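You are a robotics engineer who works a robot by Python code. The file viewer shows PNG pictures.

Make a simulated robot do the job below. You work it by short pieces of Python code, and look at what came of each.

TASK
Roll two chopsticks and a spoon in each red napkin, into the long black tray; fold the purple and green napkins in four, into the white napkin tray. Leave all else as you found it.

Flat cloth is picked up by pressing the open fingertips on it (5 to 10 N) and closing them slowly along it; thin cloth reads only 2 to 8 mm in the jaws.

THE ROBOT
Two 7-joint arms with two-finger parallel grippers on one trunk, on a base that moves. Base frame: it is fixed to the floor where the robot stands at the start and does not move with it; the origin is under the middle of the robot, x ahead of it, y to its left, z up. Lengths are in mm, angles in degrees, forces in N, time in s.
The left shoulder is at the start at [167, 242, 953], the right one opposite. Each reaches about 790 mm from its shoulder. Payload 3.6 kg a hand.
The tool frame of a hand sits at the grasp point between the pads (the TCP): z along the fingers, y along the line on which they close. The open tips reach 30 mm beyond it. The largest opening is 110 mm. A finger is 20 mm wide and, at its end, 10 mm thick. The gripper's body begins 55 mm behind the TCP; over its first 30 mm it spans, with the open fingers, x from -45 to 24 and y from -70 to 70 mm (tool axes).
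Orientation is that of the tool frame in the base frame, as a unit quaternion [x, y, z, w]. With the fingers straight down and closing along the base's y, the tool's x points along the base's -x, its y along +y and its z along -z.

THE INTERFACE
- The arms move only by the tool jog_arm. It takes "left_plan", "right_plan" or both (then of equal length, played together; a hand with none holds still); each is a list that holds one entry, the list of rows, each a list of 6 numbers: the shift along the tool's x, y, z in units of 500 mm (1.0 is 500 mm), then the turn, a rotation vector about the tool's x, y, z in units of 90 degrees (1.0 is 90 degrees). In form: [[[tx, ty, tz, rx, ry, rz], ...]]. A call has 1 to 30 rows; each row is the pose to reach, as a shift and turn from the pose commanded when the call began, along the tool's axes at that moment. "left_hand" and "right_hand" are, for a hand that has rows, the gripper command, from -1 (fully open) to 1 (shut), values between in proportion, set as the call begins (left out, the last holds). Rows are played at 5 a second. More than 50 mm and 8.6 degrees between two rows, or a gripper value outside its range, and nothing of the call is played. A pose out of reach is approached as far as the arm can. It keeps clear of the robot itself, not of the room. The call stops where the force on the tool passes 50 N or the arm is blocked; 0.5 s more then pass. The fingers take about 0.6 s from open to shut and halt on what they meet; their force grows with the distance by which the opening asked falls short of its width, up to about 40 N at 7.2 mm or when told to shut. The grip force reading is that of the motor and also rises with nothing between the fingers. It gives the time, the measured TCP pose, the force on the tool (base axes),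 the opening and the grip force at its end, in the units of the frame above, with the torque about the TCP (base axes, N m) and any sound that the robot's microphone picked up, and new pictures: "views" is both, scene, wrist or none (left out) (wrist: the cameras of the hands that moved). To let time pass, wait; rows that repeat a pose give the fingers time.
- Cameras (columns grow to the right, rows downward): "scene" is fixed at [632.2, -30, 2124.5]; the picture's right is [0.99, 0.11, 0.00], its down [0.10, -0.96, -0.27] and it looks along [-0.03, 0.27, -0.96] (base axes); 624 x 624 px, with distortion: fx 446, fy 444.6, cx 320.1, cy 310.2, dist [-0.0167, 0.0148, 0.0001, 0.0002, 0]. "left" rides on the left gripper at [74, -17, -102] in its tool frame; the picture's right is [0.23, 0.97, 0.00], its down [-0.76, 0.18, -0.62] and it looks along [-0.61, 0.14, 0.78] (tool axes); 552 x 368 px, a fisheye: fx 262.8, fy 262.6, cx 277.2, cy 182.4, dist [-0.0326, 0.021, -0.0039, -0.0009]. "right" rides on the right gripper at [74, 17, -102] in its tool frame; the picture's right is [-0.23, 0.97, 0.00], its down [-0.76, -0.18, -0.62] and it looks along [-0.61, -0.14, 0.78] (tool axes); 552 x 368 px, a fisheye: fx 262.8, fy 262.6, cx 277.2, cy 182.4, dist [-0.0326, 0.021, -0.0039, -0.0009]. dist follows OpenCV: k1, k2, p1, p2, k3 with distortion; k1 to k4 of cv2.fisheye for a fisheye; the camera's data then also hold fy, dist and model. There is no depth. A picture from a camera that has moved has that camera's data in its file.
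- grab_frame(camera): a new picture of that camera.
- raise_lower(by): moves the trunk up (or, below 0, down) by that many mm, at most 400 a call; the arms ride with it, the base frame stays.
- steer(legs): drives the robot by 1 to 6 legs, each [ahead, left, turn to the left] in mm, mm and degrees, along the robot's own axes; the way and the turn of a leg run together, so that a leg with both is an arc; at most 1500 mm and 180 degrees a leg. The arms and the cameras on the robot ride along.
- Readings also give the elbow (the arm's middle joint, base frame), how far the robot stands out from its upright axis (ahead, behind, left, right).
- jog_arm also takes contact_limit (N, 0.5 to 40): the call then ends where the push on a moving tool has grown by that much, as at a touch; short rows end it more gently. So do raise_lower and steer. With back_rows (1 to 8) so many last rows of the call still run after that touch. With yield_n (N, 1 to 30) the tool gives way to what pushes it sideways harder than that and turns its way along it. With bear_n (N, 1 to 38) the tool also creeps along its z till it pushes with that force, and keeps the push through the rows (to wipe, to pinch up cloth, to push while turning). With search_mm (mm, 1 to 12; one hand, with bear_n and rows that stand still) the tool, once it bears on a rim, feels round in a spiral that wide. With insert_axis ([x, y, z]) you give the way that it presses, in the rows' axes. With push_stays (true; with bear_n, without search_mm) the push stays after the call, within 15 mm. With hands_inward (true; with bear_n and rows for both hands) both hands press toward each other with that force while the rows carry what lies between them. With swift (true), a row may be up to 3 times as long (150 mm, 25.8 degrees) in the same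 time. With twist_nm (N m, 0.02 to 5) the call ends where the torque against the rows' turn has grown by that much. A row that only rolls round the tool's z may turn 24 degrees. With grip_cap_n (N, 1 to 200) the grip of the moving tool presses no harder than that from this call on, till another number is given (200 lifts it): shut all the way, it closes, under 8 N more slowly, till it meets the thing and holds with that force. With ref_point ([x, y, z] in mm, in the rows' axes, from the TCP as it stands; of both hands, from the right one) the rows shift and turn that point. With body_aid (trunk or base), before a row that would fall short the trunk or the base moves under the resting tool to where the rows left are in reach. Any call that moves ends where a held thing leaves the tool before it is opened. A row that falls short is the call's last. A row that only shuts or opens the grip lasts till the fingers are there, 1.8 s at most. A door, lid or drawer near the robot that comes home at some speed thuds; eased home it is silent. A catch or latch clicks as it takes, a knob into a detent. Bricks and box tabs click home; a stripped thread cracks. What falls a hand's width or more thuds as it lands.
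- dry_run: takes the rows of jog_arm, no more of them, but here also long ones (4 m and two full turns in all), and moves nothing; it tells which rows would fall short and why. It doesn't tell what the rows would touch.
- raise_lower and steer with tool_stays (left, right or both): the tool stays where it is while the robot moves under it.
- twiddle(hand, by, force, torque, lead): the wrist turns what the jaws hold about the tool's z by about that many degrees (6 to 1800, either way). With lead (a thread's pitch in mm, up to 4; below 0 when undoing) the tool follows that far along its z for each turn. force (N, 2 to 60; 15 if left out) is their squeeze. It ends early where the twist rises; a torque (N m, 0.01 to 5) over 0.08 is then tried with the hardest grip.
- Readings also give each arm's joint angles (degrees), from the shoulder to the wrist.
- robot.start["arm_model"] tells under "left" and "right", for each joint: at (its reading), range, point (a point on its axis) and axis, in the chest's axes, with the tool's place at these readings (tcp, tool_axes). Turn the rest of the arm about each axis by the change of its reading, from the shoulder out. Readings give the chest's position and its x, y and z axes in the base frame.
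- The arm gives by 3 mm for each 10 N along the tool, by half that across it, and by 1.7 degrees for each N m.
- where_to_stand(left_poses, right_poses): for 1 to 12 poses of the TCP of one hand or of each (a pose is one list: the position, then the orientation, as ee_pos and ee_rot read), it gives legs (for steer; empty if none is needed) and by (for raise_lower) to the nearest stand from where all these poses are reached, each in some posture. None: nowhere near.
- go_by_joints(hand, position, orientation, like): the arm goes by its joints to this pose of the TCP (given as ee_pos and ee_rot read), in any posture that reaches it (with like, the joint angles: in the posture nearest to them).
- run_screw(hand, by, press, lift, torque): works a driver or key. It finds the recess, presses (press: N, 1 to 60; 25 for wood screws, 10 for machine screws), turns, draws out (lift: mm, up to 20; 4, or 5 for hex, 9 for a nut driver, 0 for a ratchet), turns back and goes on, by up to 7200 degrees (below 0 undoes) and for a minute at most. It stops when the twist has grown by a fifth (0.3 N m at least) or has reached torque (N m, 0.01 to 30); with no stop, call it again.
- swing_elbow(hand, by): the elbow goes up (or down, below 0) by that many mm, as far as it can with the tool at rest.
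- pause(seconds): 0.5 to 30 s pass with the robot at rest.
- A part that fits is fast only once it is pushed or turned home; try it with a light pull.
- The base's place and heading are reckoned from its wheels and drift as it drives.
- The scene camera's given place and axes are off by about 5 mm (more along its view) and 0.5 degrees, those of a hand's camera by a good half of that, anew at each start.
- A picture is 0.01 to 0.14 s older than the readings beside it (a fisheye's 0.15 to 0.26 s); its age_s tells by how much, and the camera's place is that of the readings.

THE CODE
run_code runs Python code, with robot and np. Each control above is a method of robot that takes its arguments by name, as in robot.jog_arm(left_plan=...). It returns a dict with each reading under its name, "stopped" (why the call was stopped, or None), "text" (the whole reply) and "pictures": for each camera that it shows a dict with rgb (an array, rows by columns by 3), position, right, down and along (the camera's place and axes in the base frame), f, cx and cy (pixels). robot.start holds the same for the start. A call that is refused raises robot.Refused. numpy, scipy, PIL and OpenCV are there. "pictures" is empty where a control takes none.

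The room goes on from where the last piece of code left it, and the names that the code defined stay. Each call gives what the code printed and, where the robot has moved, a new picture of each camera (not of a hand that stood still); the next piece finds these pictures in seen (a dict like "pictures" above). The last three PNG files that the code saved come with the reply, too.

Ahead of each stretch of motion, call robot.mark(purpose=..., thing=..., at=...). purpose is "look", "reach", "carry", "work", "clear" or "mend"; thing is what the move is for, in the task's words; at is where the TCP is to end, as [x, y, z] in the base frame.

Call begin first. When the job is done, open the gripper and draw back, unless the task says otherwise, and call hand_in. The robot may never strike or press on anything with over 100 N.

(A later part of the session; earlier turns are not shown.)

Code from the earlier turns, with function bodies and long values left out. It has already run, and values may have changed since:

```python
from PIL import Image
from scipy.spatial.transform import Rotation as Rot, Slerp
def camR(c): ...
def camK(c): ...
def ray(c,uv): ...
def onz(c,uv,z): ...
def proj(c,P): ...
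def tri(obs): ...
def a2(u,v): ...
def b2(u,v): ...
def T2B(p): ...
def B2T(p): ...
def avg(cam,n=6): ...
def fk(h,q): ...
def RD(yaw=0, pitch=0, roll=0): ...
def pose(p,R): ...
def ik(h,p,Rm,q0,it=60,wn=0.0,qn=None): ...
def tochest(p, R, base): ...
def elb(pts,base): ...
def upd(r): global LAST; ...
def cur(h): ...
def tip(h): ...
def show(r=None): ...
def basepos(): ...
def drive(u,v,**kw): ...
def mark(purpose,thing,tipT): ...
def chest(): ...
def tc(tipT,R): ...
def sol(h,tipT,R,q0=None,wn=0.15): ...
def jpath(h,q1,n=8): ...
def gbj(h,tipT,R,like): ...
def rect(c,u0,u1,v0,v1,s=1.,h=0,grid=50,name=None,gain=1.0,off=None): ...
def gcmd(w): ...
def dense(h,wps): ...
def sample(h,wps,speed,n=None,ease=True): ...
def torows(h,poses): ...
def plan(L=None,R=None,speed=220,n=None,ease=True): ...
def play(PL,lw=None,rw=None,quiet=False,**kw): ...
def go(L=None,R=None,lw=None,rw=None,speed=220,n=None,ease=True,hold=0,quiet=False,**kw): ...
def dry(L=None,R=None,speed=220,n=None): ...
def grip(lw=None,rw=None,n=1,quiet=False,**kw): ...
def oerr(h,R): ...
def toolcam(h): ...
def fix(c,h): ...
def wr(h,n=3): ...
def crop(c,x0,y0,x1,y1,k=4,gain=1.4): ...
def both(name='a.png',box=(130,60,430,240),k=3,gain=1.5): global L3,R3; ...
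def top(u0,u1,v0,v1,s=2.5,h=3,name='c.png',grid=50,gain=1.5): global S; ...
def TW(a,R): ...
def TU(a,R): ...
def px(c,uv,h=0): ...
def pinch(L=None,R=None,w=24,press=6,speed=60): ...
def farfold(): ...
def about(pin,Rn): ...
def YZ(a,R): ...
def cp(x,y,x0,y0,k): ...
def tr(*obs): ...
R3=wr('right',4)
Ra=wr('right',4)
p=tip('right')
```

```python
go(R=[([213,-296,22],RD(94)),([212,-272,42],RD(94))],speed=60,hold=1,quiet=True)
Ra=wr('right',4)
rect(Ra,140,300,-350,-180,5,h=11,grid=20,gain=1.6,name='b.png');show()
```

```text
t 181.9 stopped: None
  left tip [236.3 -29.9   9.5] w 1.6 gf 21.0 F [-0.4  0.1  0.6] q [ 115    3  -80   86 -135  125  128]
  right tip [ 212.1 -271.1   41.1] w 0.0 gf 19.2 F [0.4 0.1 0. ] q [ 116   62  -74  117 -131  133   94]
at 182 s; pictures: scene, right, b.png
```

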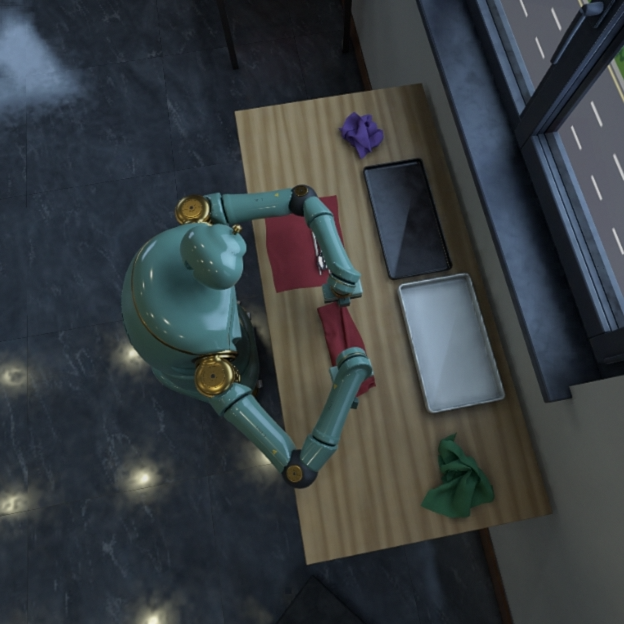

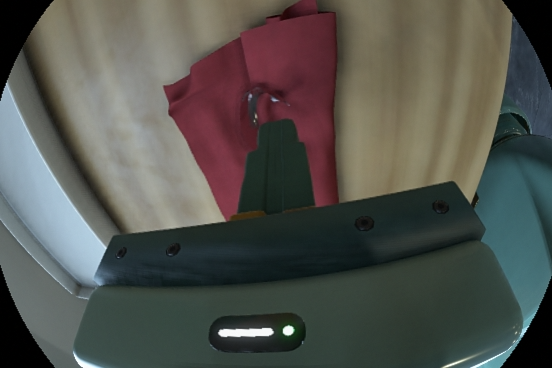

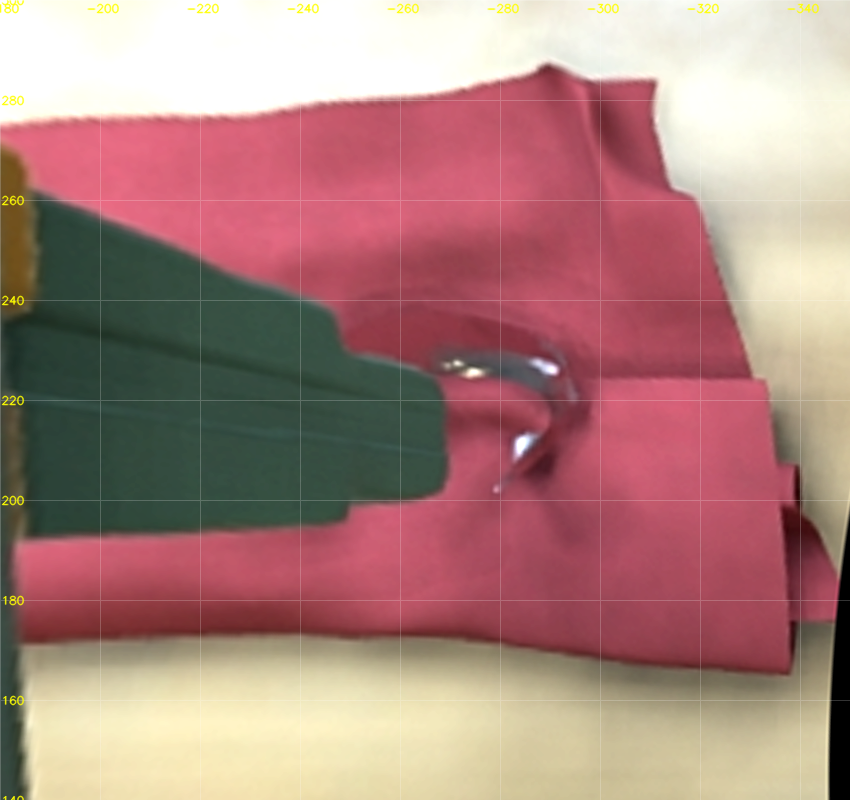

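```python
go(R=[([219.5,-286,30],RD(94)),([220,-287,16],RD(94))],rw=48,speed=50,hold=1,quiet=True)
r=go(R=[([220,-287,3],RD(94))],speed=15,ease=False,contact_limit=3)
Ra=wr('right',3)
grip(rw=28,n=3,grip_cap_n=7.5)
R3=wr('right',3)
Image.fromarray(np.hstack([crop(Ra,190,20,370,220,k=4,gain=1.6),crop(R3,190,20,370,220,k=4,gain=1.6)])).save('a.png')
```

```text
t 186.1 stopped: stopped in row 5 (right hand): the force on the tool changed by as much as was asked; the commanded pose now lies on the row's line, as far along as the tool got
  left tip [235.9 -29.8   9.7] w 1.6 gf 20.8 F [-0.8  0.1  0.2] q [ 115    3  -80   86 -135  125  128]
  right tip [ 217.9 -286.2    8.5] w 48.0 gf 0.0 F [-0.2 -0.2  2. ] q [ 110   64  -74  116 -131  127   94]
t 188.4 stopped: None
  left tip [236.1 -29.9   9.5] w 1.6 gf 21.0 F [-0.2  0.2 -0.4] q [ 115    3  -80   86 -135  125  128]
  right tip [ 218.2 -286.5    8.6] w 29.0 gf 0.1 F [ 0.1 -0.4  0.1] q [ 110   64  -74  116 -131  127   94]
at 188 s; pictures: scene, right, a.png
```

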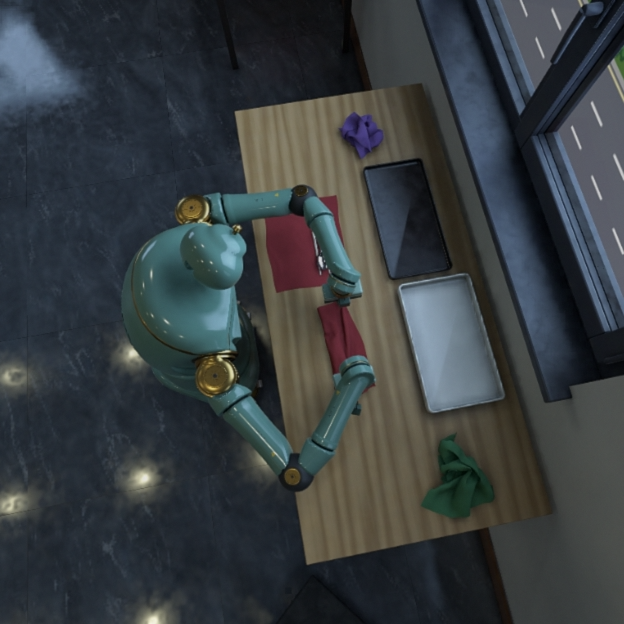

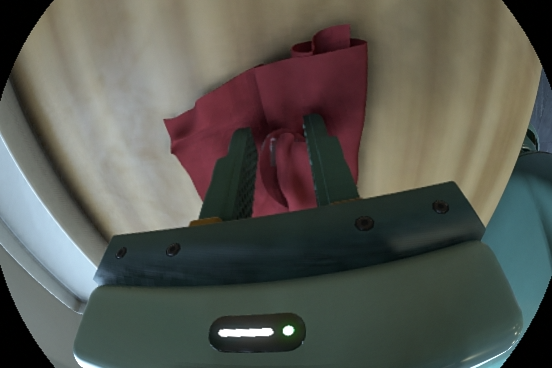

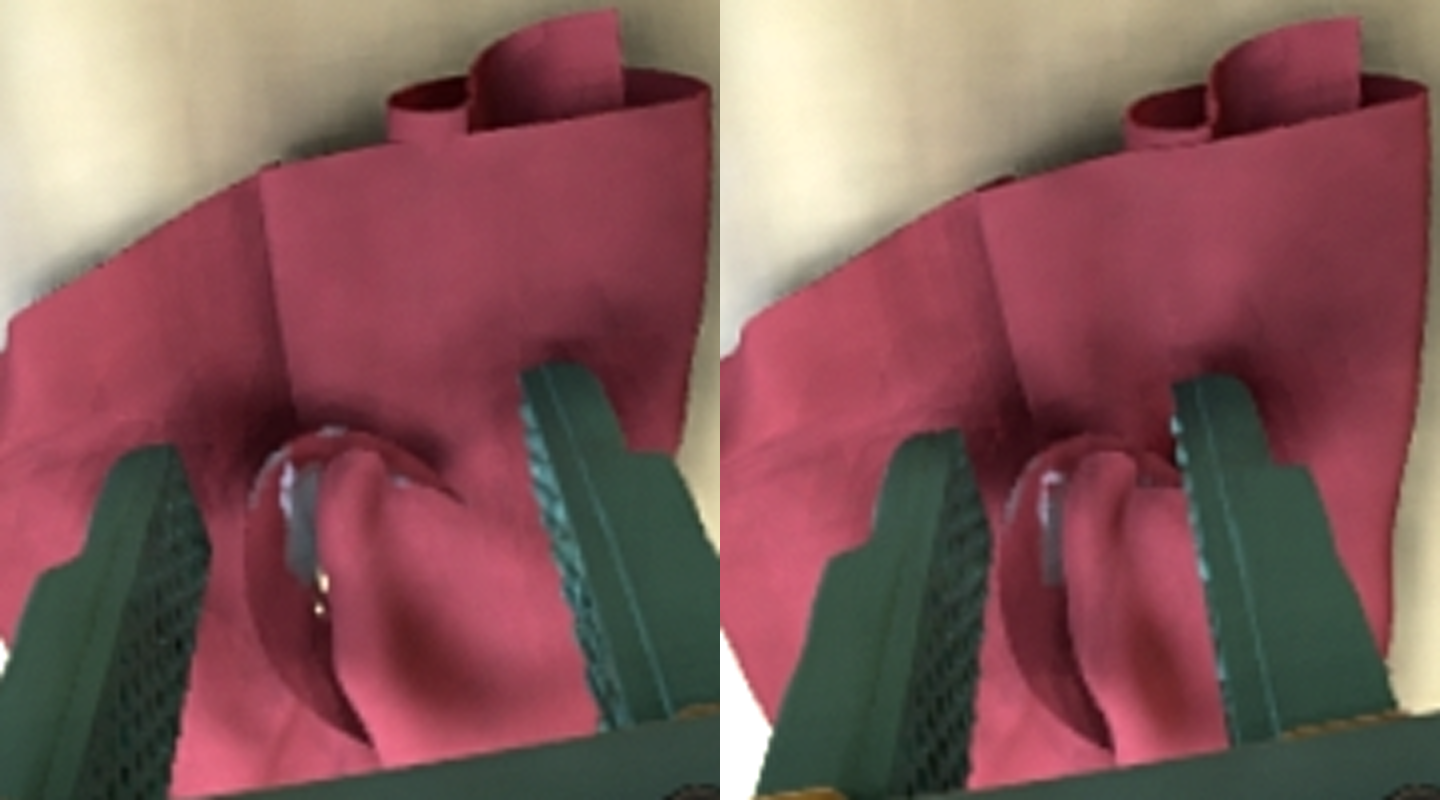

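```python
from scipy.optimize import least_squares
pts=[cp(x-720,y,190,20,4) for x,y in [(1172,465),(1140,445),(1100,436),(1050,445),(1015,490),(1000,560),(1015,640),(1060,710),(1105,748)]]
def rim(x,t):
    R=Rot.from_euler('ZXY',x[3:6],degrees=True)
    return x[:3]+R.apply(np.c_[19*np.cos(t),31*np.sin(t),0*t])
tt=np.linspace(0,2*np.pi,720)
def res(x):
    uv=proj(R3,T2B(rim(x,tt)))
    e=[np.min(np.linalg.norm(uv-p,axis=1)) for p in pts]
    low=x[2]-np.hypot(19*np.sin(np.radians(x[5])),10*np.cos(np.radians(x[5])))
    return np.r_[e,(low-2.5)*0.3,x[4]*0.1]
for r0 in(0,-20,-40,20):
    s=least_squares(res,[213,-262,14,5,0,r0],diff_step=1e-3,x_scale=1.)
    P=rim(s.x,np.array([0,np.pi,1.5*np.pi]));print(s.x,round(s.cost,2),P.tolist() and P)
for p in [(1068,480),(1066,600),(1090,700)]: print([px(R3,cp(p[0]-720,p[1],190,20,4),h) for h in(10,20)])
```

```text
[ 213.7 -261.4   12.9    5.8    3.8    7.7] 0.41 [[ 232.4 -259.3   10.4]
 [ 194.9 -263.5   15.4]
 [ 216.8 -292.2   10.8]]
[ 212.  -260.9   12.4   16.     5.   -15.8] 0.77 [[ 229.7 -256.3   17.6]
 [ 194.3 -265.5    7.3]
 [ 220.5 -290.6    9.8]]
[ 211.7 -263.7   15.5   19.6   -1.7  -33.4] 0.41 [[ 226.6 -258.1   25.9]
 [ 196.9 -269.3    5. ]
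 [ 222.1 -292.9   16.4]]
[ 214.  -261.7   13.     3.6    2.5    9.8] 0.38 [[ 232.7 -260.4    9.8]
 [ 195.3 -263.    16.2]
 [ 215.9 -292.6   11.7]]
[array([ 219.5, -284.9,   10. ]), array([ 218.6, -290.4,   20. ])]
[array([ 223.1, -263.7,   10. ]), array([ 221.9, -270.8,   20. ])]
[array([ 222.3, -242.5,   10. ]), array([ 221.2, -251.2,   20. ])]
at 188 s; pictures: none, as the robot has not moved
```

```python
grip(rw=0,n=2,grip_cap_n=7.5)
R3=wr('right',3)
Image.fromarray(crop(R3,190,20,370,220,k=5,gain=1.8)).save('a.png')
```

```text
t 190.4 stopped: None
  left tip [236.1 -29.8   9.5] w 1.6 gf 21.2 F [-0.8  0.4  0.1] q [ 115    3  -80   86 -135  125  128]
  right tip [ 217.7 -286.4    8.4] w 9.5 gf 8.3 F [ 0.8 -0.2  0. ] q [ 110   64  -74  117 -132  127   94]
at 190 s; pictures: scene, right, a.png
```

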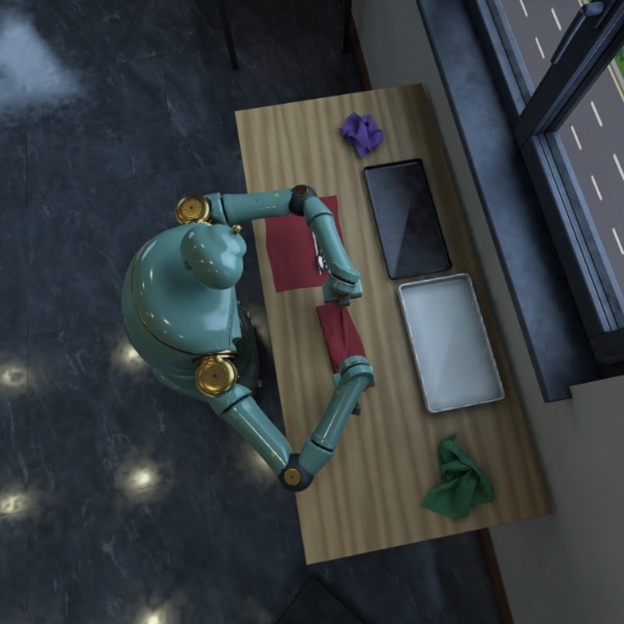

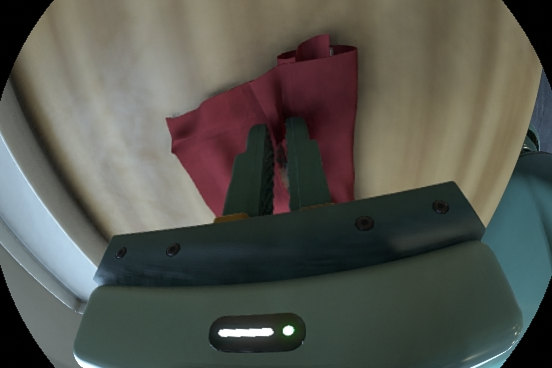

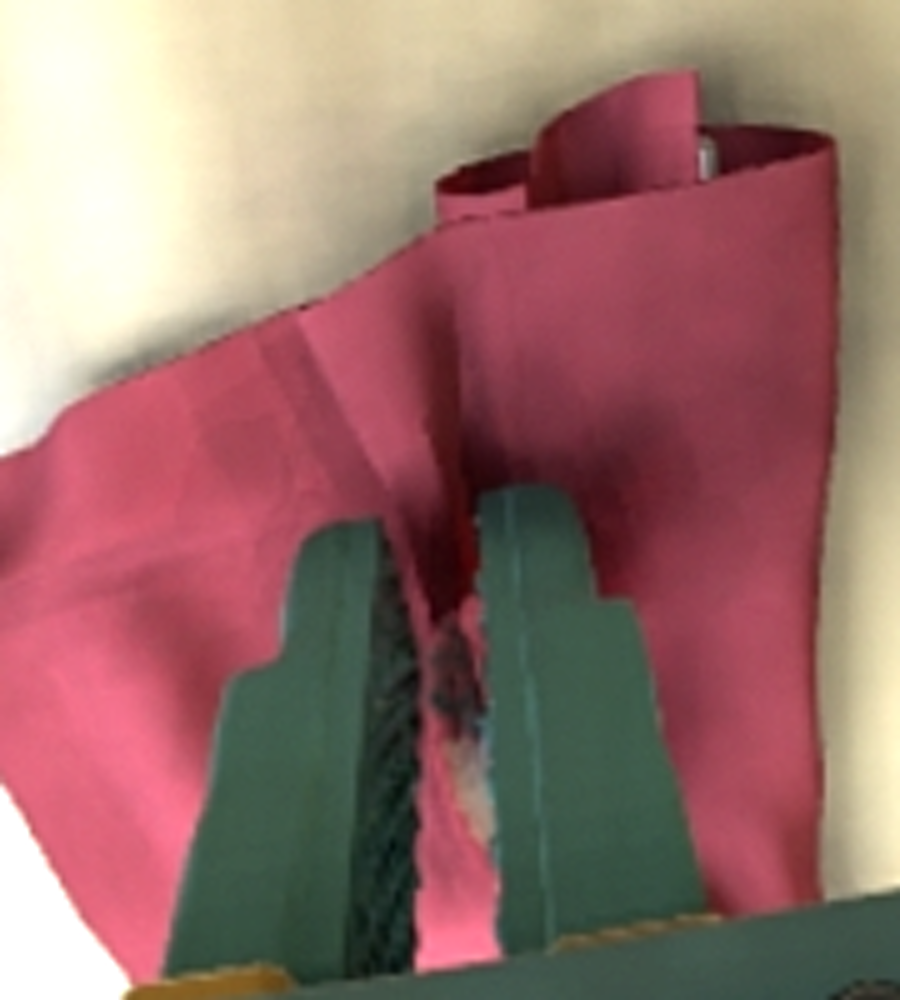

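```python
p=tip('right')
r=go(R=[(p+[4,-45,12],RD(94))],speed=20,ease=False,contact_limit=13)
both(k=3,box=(100,0,540,240))
```

```text
t 193.5 stopped: None
  left tip [236.1 -30.3   9.5] w 1.6 gf 21.0 F [-0.4 -2.  -0.3] q [ 115    3  -80   86 -135  125  128]
  right tip [ 224.1 -332.    18.5] w 1.9 gf 9.5 F [-0.6  2.7 -0.6] q [ 112   69  -74  112 -132  129   84]
at 194 s; pictures: scene, right, a.png
```

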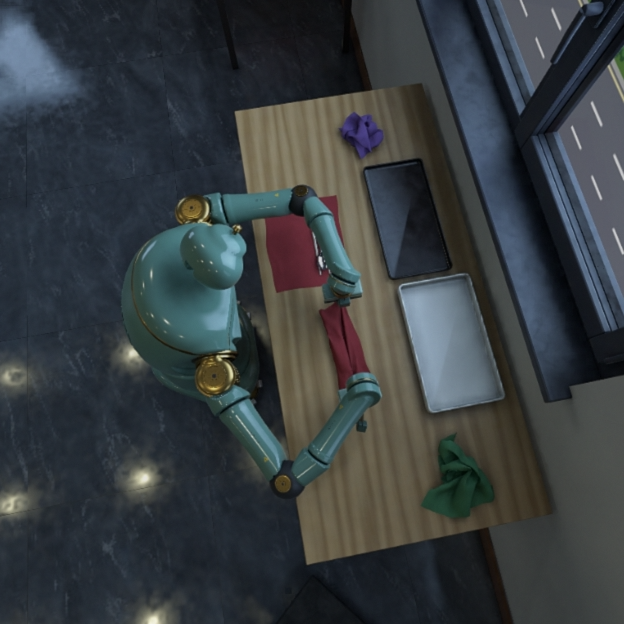

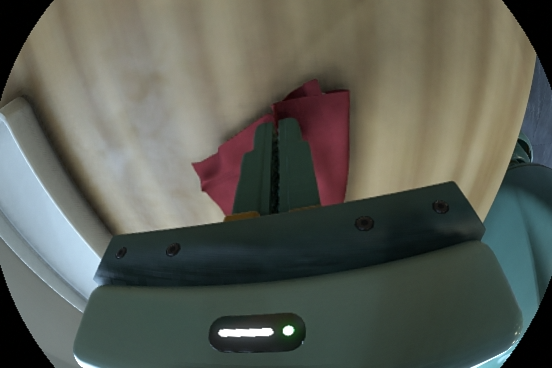

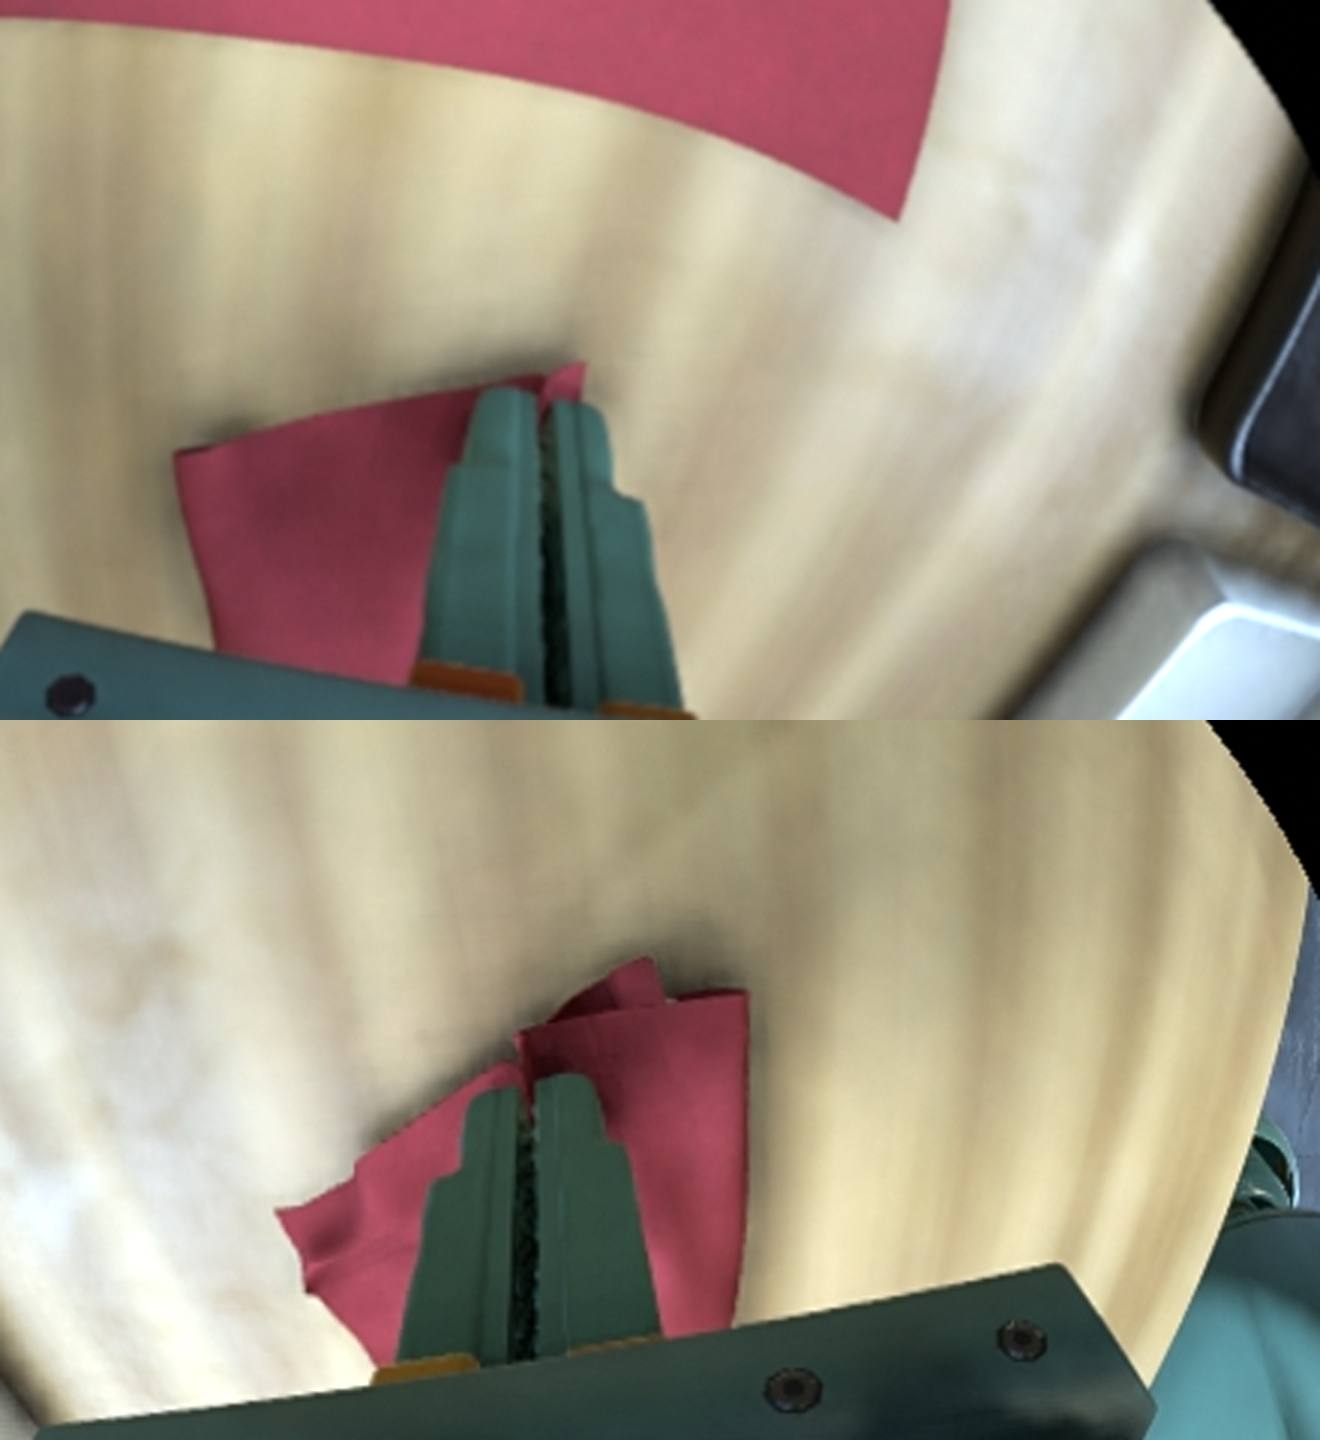

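```python
go(R=[([224,-329,42],RD(94)),([214,-268,70],RD(92))],rw=30,speed=80,hold=1,quiet=True)
Ra=wr('right',4)
rect(Ra,140,300,-360,-140,5,h=15,grid=20,gain=1.6,name='b.png');show();top(100,340,-400,20,s=3)
```

```text
t 195.3 stopped: None
  left tip [236.1 -29.9   9.5] w 1.6 gf 20.7 F [-0.5  0.1 -0.1] q [ 115    3  -80   86 -135  125  128]
  right tip [ 215.  -269.8   71.1] w 29.7 gf 0.0 F [-0.4 -1.1  0. ] q [ 119   60  -73  114 -132  140   92]
at 196 s; pictures: scene, right, b.png, c.png
```

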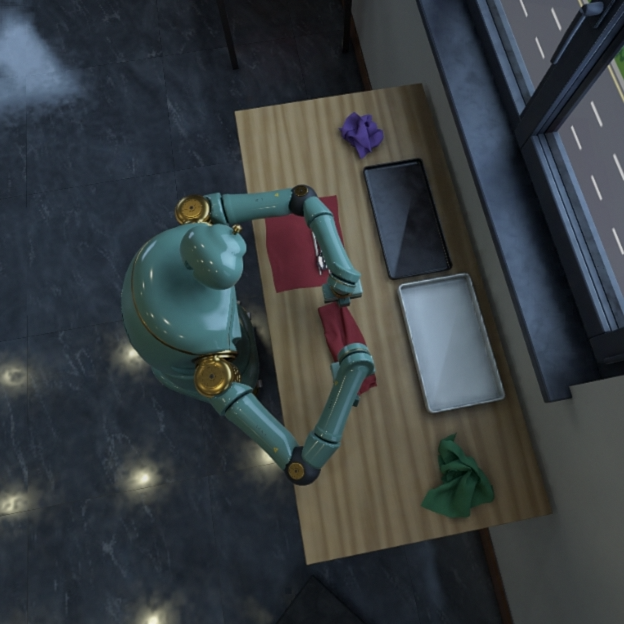

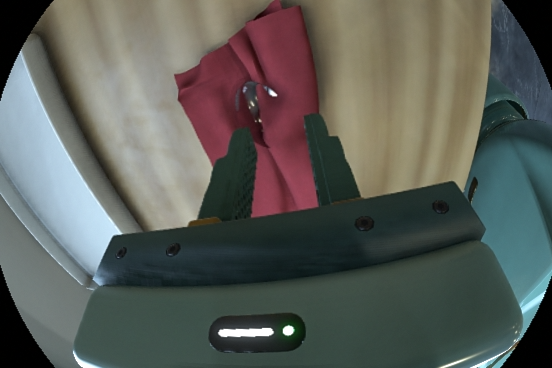

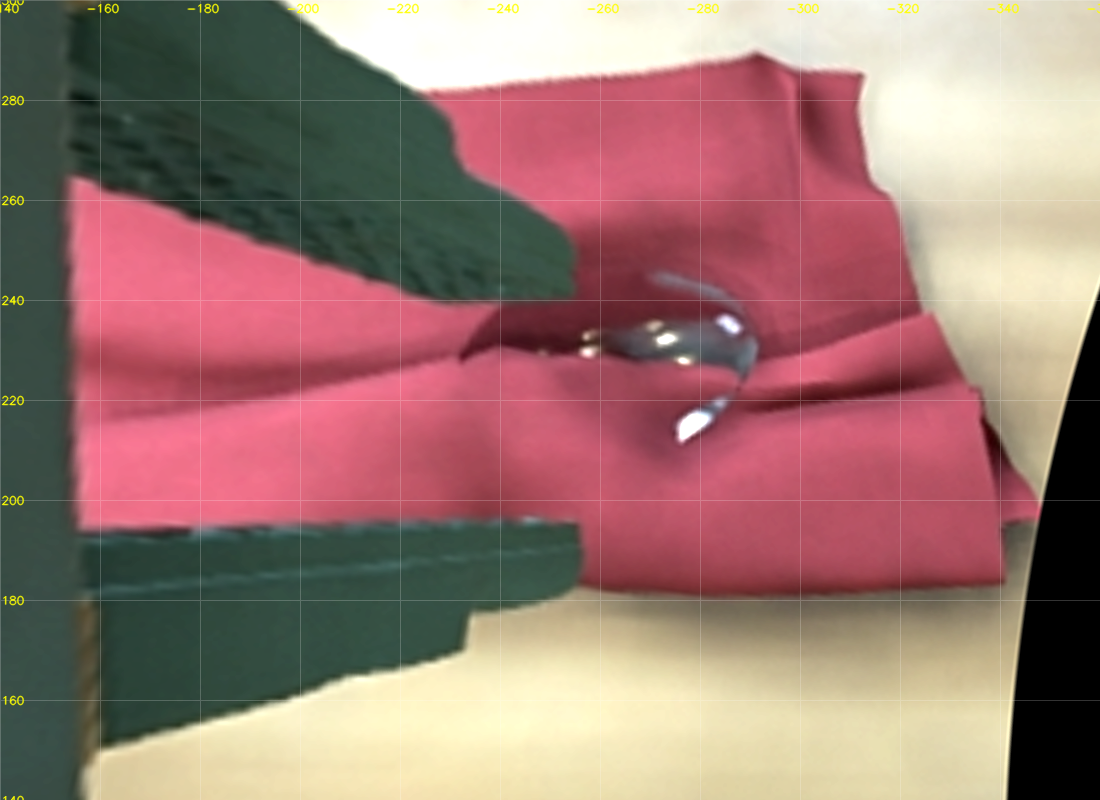

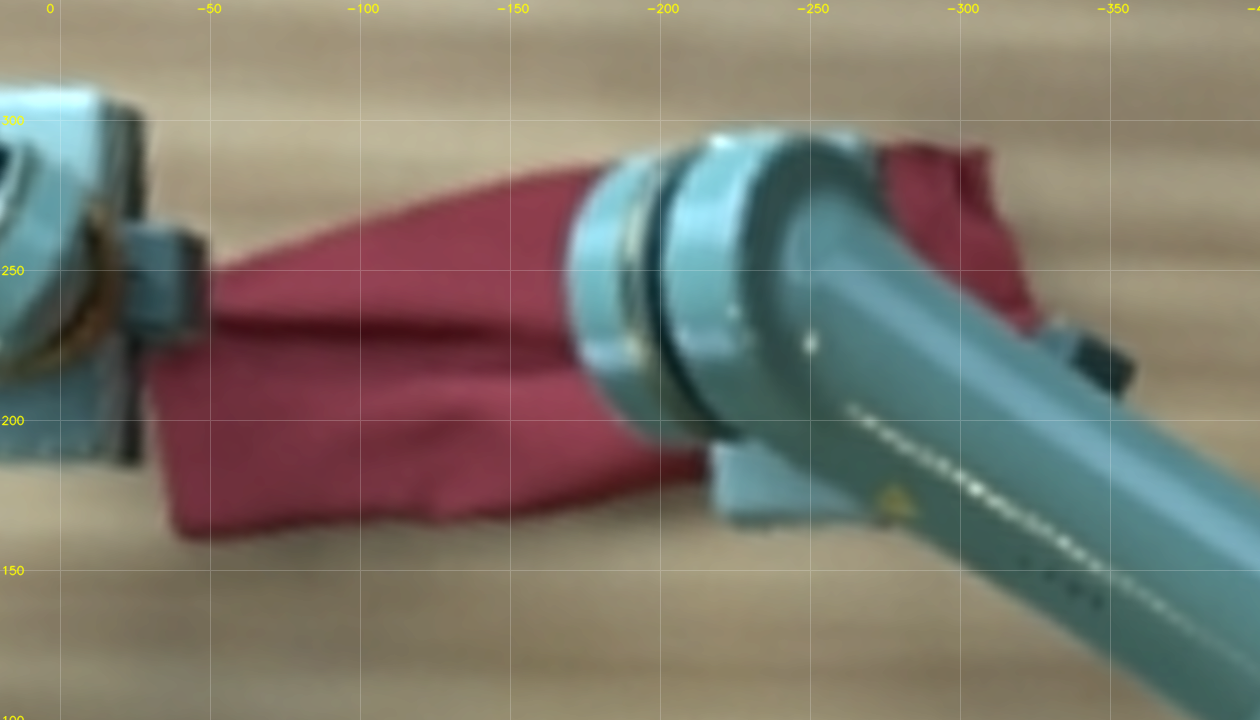

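```python
go(R=[([245,-266,40],RD(97)),([253,-265,22],RD(97))],rw=30,speed=60,hold=1,quiet=True)
Ra=wr('right',3)
rect(Ra,180,300,-330,-200,5,h=12,grid=20,gain=1.6,name='b.png');show()
```

```text
t 200.1 stopped: None
  left tip [236.2 -29.9   9.6] w 1.6 gf 21.1 F [ 0.1  0.8 -1.1] q [ 115    3  -80   86 -135  125  128]
  right tip [ 252.4 -262.9   20.7] w 29.7 gf 0.0 F [ 0.3 -0.1  0.5] q [ 112   56  -74  109 -134  131   89]
at 200 s; pictures: scene, right, b.png
```

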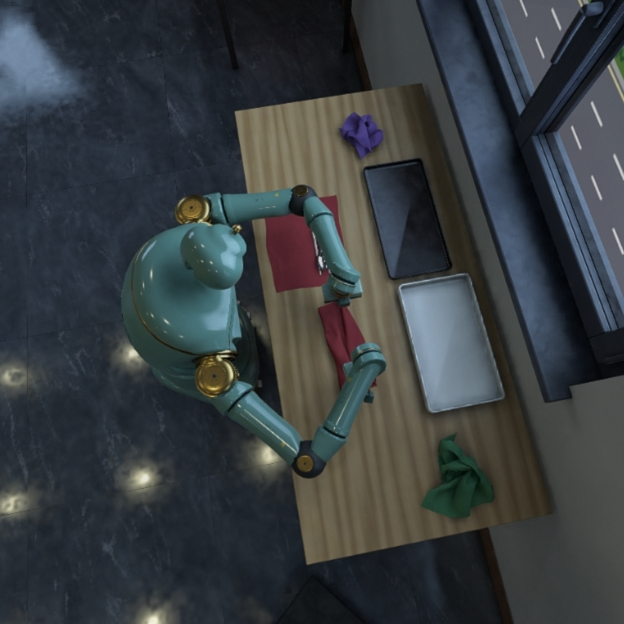

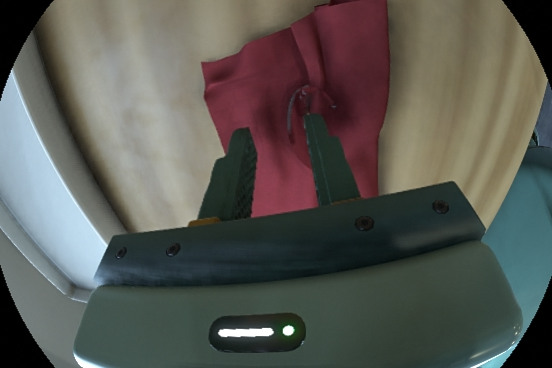

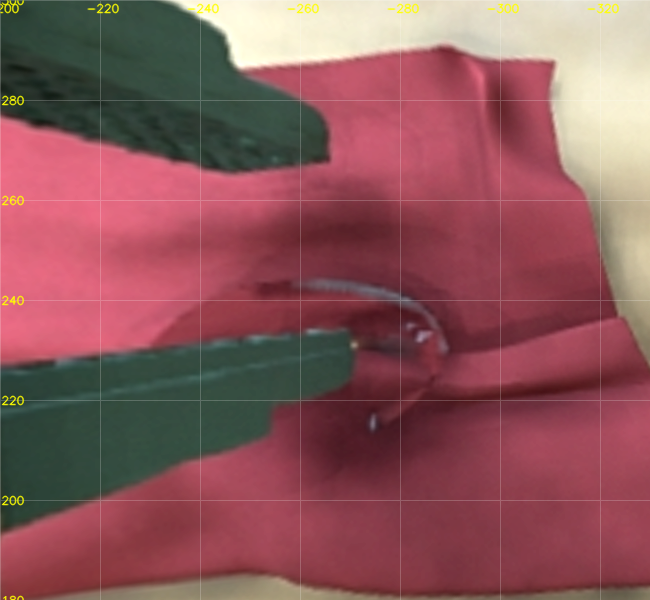

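```python
r=go(R=[([254,-264,2],RD(97))],speed=15,ease=False,contact_limit=2.5)
p=tip('right')
Ra=wr('right',2)
r=go(R=[(p+[4,-36,0],RD(97))],speed=22,bear_n=4)
R3=wr('right',3)
Image.fromarray(np.hstack([crop(Ra,190,20,410,220,k=4,gain=1.6),crop(R3,190,20,410,220,k=4,gain=1.6)])).save('a.png')
```

```text
t 204.3 stopped: stopped in row 7 (right hand): the force on the tool changed by as much as was asked; the commanded pose now lies on the row's line, as far along as the tool got
  left tip [236.1 -29.8   9.5] w 1.6 gf 20.7 F [0.3 0.3 0.2] q [ 115    3  -80   86 -135  126  128]
  right tip [ 253.3 -264.     7.7] w 29.7 gf 0.1 F [0.1 0.9 0.9] q [ 110   56  -74  109 -134  129   90]
t 206.8 stopped: None
  left tip [236.1 -30.8  11.1] w 1.6 gf 20.3 F [ 0.6 -4.   0. ] q [ 115    3  -79   86 -135  125  128]
  right tip [ 256.9 -298.1    6.6] w 29.6 gf 0.1 F [0.4 3.9 4.7] q [ 110   61  -74  107 -134  127   85]
at 207 s; pictures: scene, right, a.png
```

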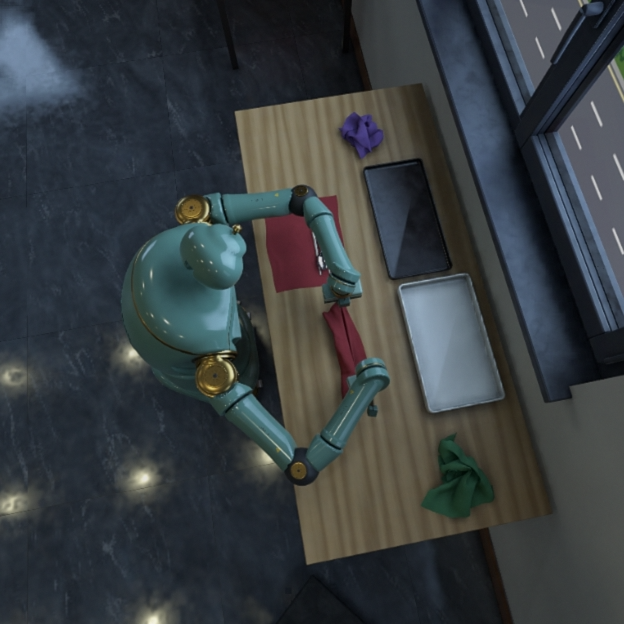

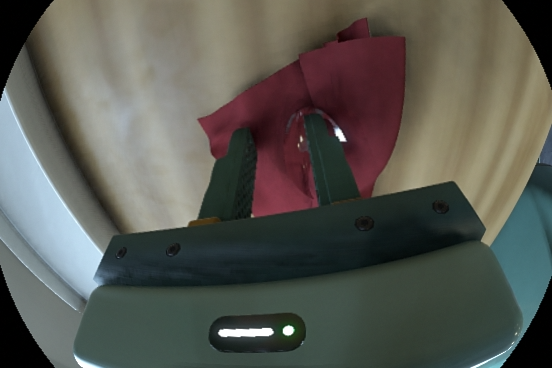

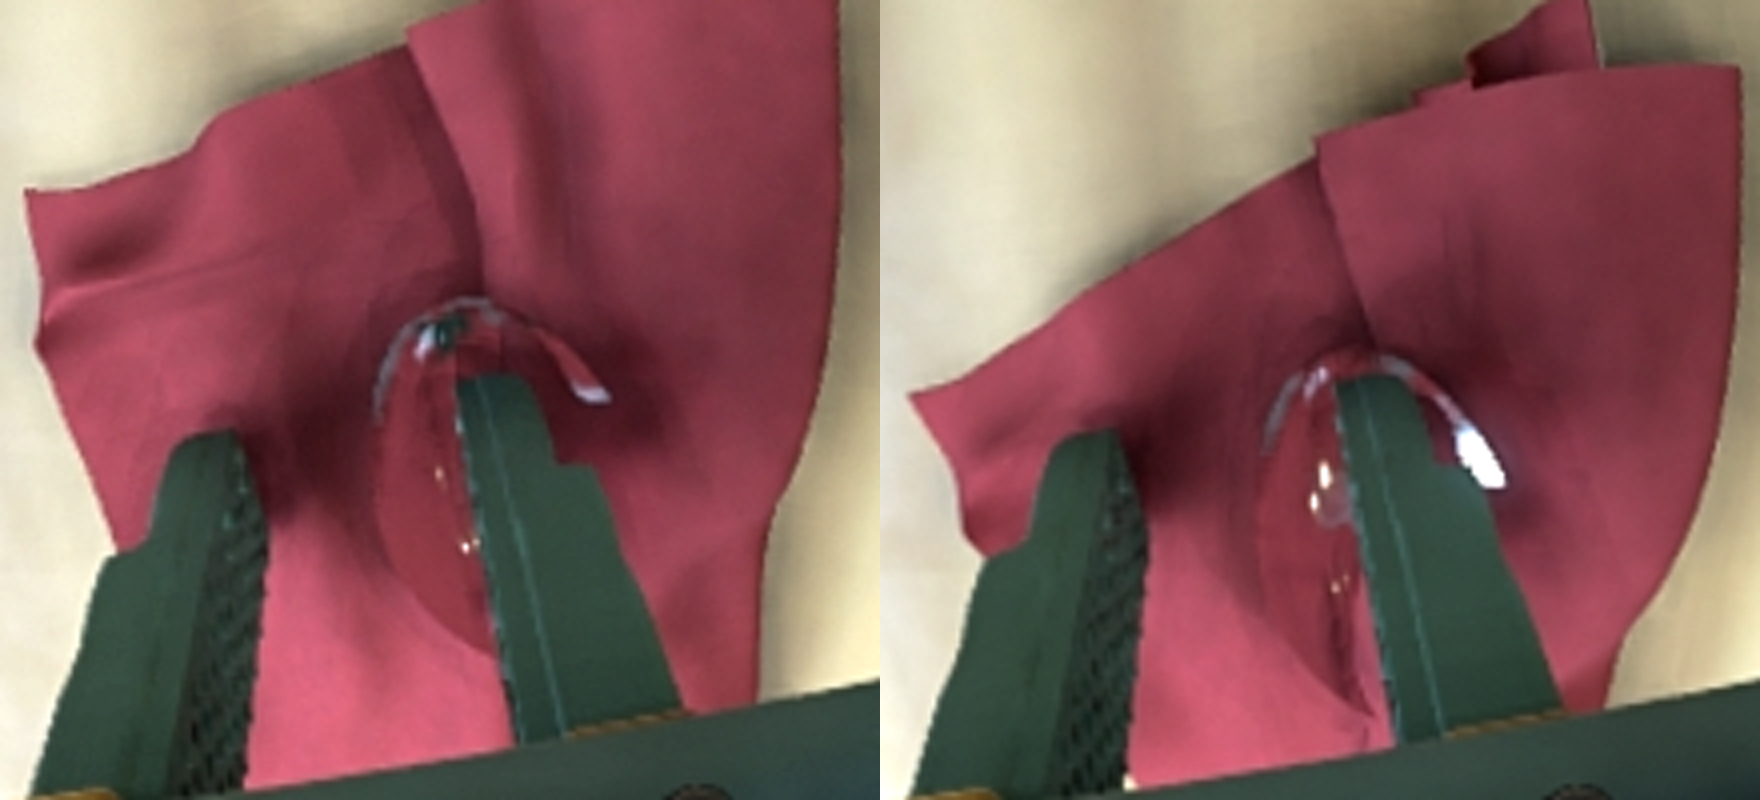

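```python
p=tip('right')
r=go(R=[(p+[2,-22,0],RD(97))],speed=15,bear_n=7)
R3=wr('right',3)
Image.fromarray(crop(R3,190,20,410,220,k=4,gain=1.6)).save('a.png')
```

```text
t 209.2 stopped: None
  left tip [236.  -32.2  11.3] w 1.6 gf 21.1 F [  0.1 -11.8   0.4] q [ 115    3  -79   86 -135  125  128]
  right tip [ 259.2 -318.1    6.6] w 29.6 gf 0.0 F [-1.4 11.8  7.3] q [ 110   63  -74  105 -133  127   81]
at 209 s; pictures: scene, right, a.png
```

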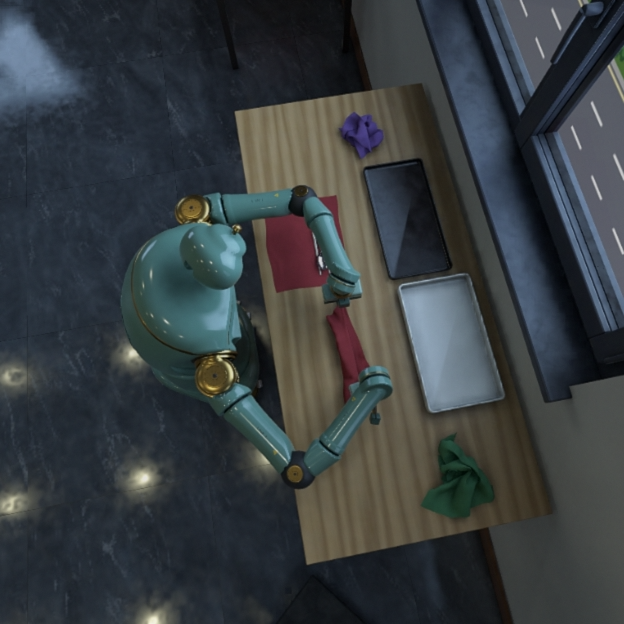

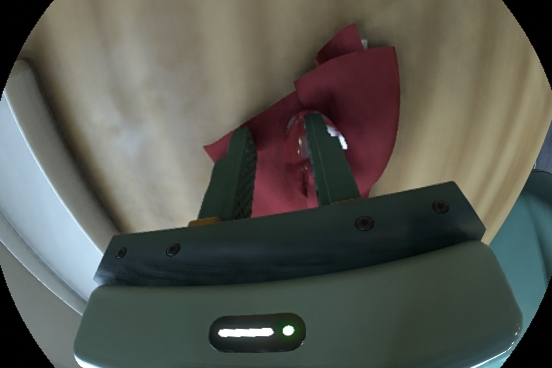

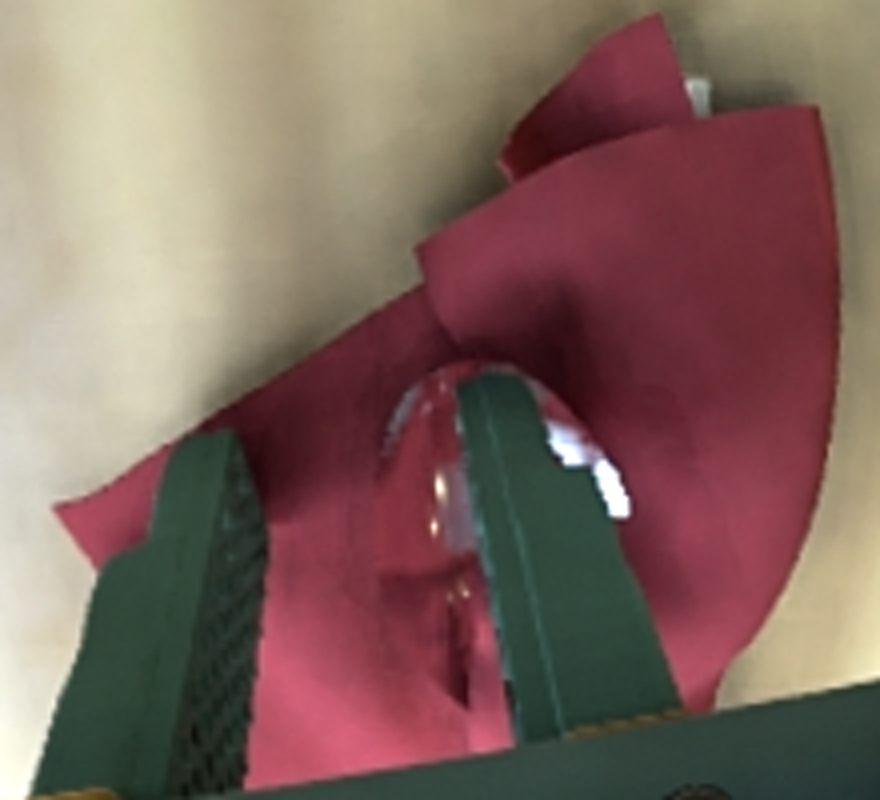

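```python
p=tip('right')
r=go(R=[(p+[2,-16,0],RD(97))],speed=12,bear_n=7,hold=2)
R3=wr('right',3)
Image.fromarray(crop(R3,190,20,410,220,k=4,gain=1.6)).save('a.png')
```

```text
t 212.8 stopped: None
  left tip [236.2 -32.4  11.9] w 1.6 gf 20.5 F [ -0.8 -14.1   0. ] q [ 115    3  -79   86 -135  125  128]
  right tip [ 259.9 -333.     8.4] w 29.8 gf 0.1 F [-0.1 14.5  6.9] q [ 111   64  -75  103 -134  128   78]
at 213 s; pictures: scene, right, a.png
```

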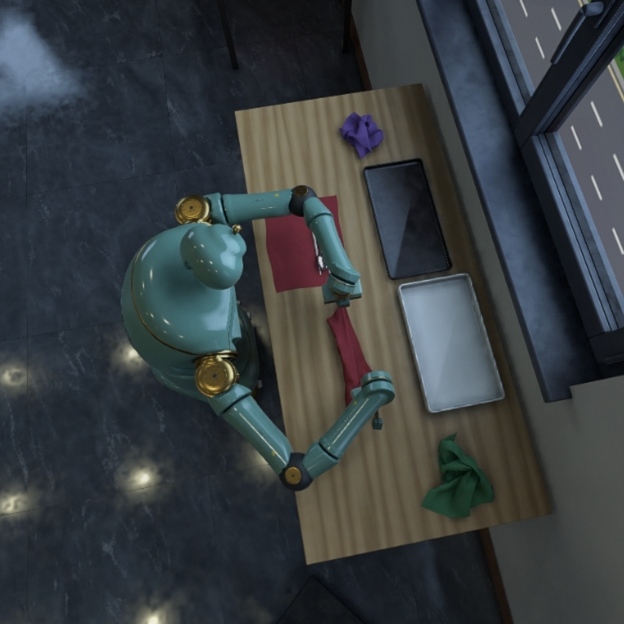

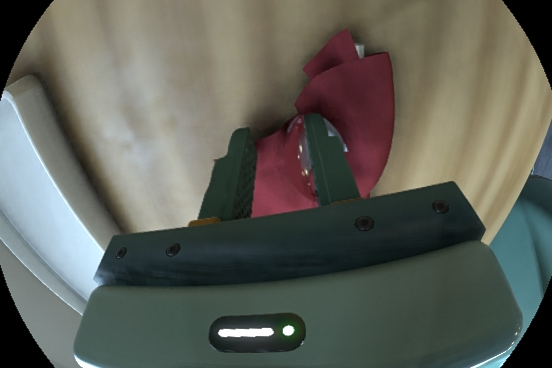

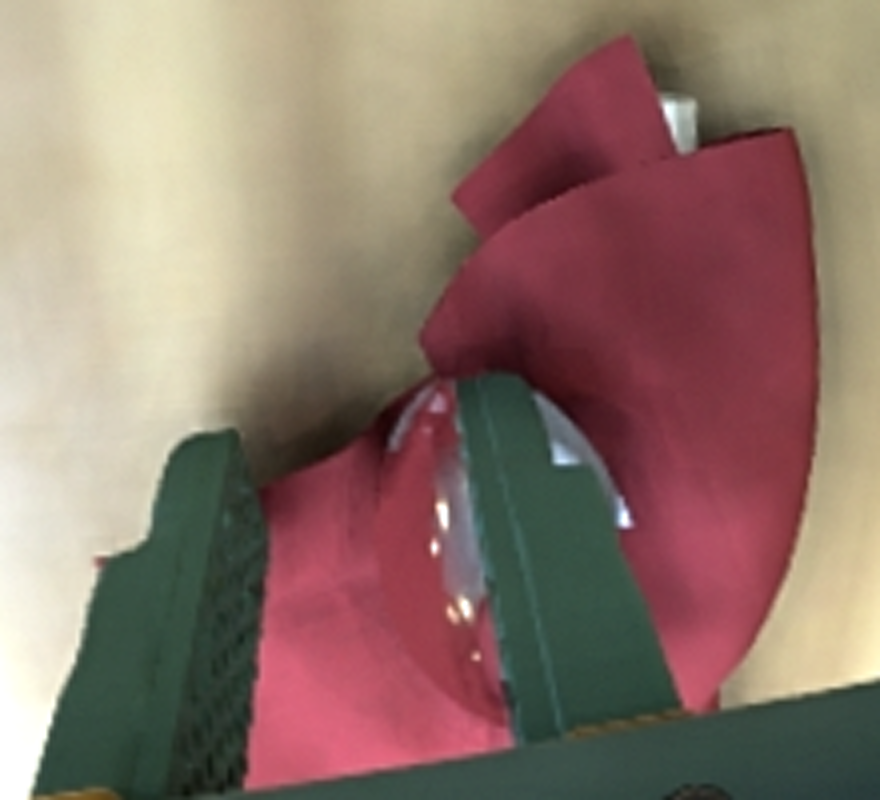

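```python
p=tip('right')
go(R=[(p+[-1,18,0],RD(97)),(p+[-3,24,12],RD(97)),(p+[-18,40,36],RD(97))],speed=40,hold=2,quiet=True)
Ra=wr('right',3)
rect(Ra,170,310,-380,-200,5,h=12,grid=20,gain=1.6,name='b.png');show();top(100,340,-400,20,s=3)
```

```text
t 217.5 stopped: None
  left tip [235.4 -29.6  11.3] w 1.6 gf 20.7 F [ 0.4 -0.2 -0.1] q [ 115    3  -80   86 -135  126  128]
  right tip [ 242.9 -296.7   40.6] w 30.2 gf 0.1 F [ 0.7 -0.5  0.4] q [ 116   61  -75  110 -135  134   82]
at 218 s; pictures: scene, right, left, b.png, c.png
```

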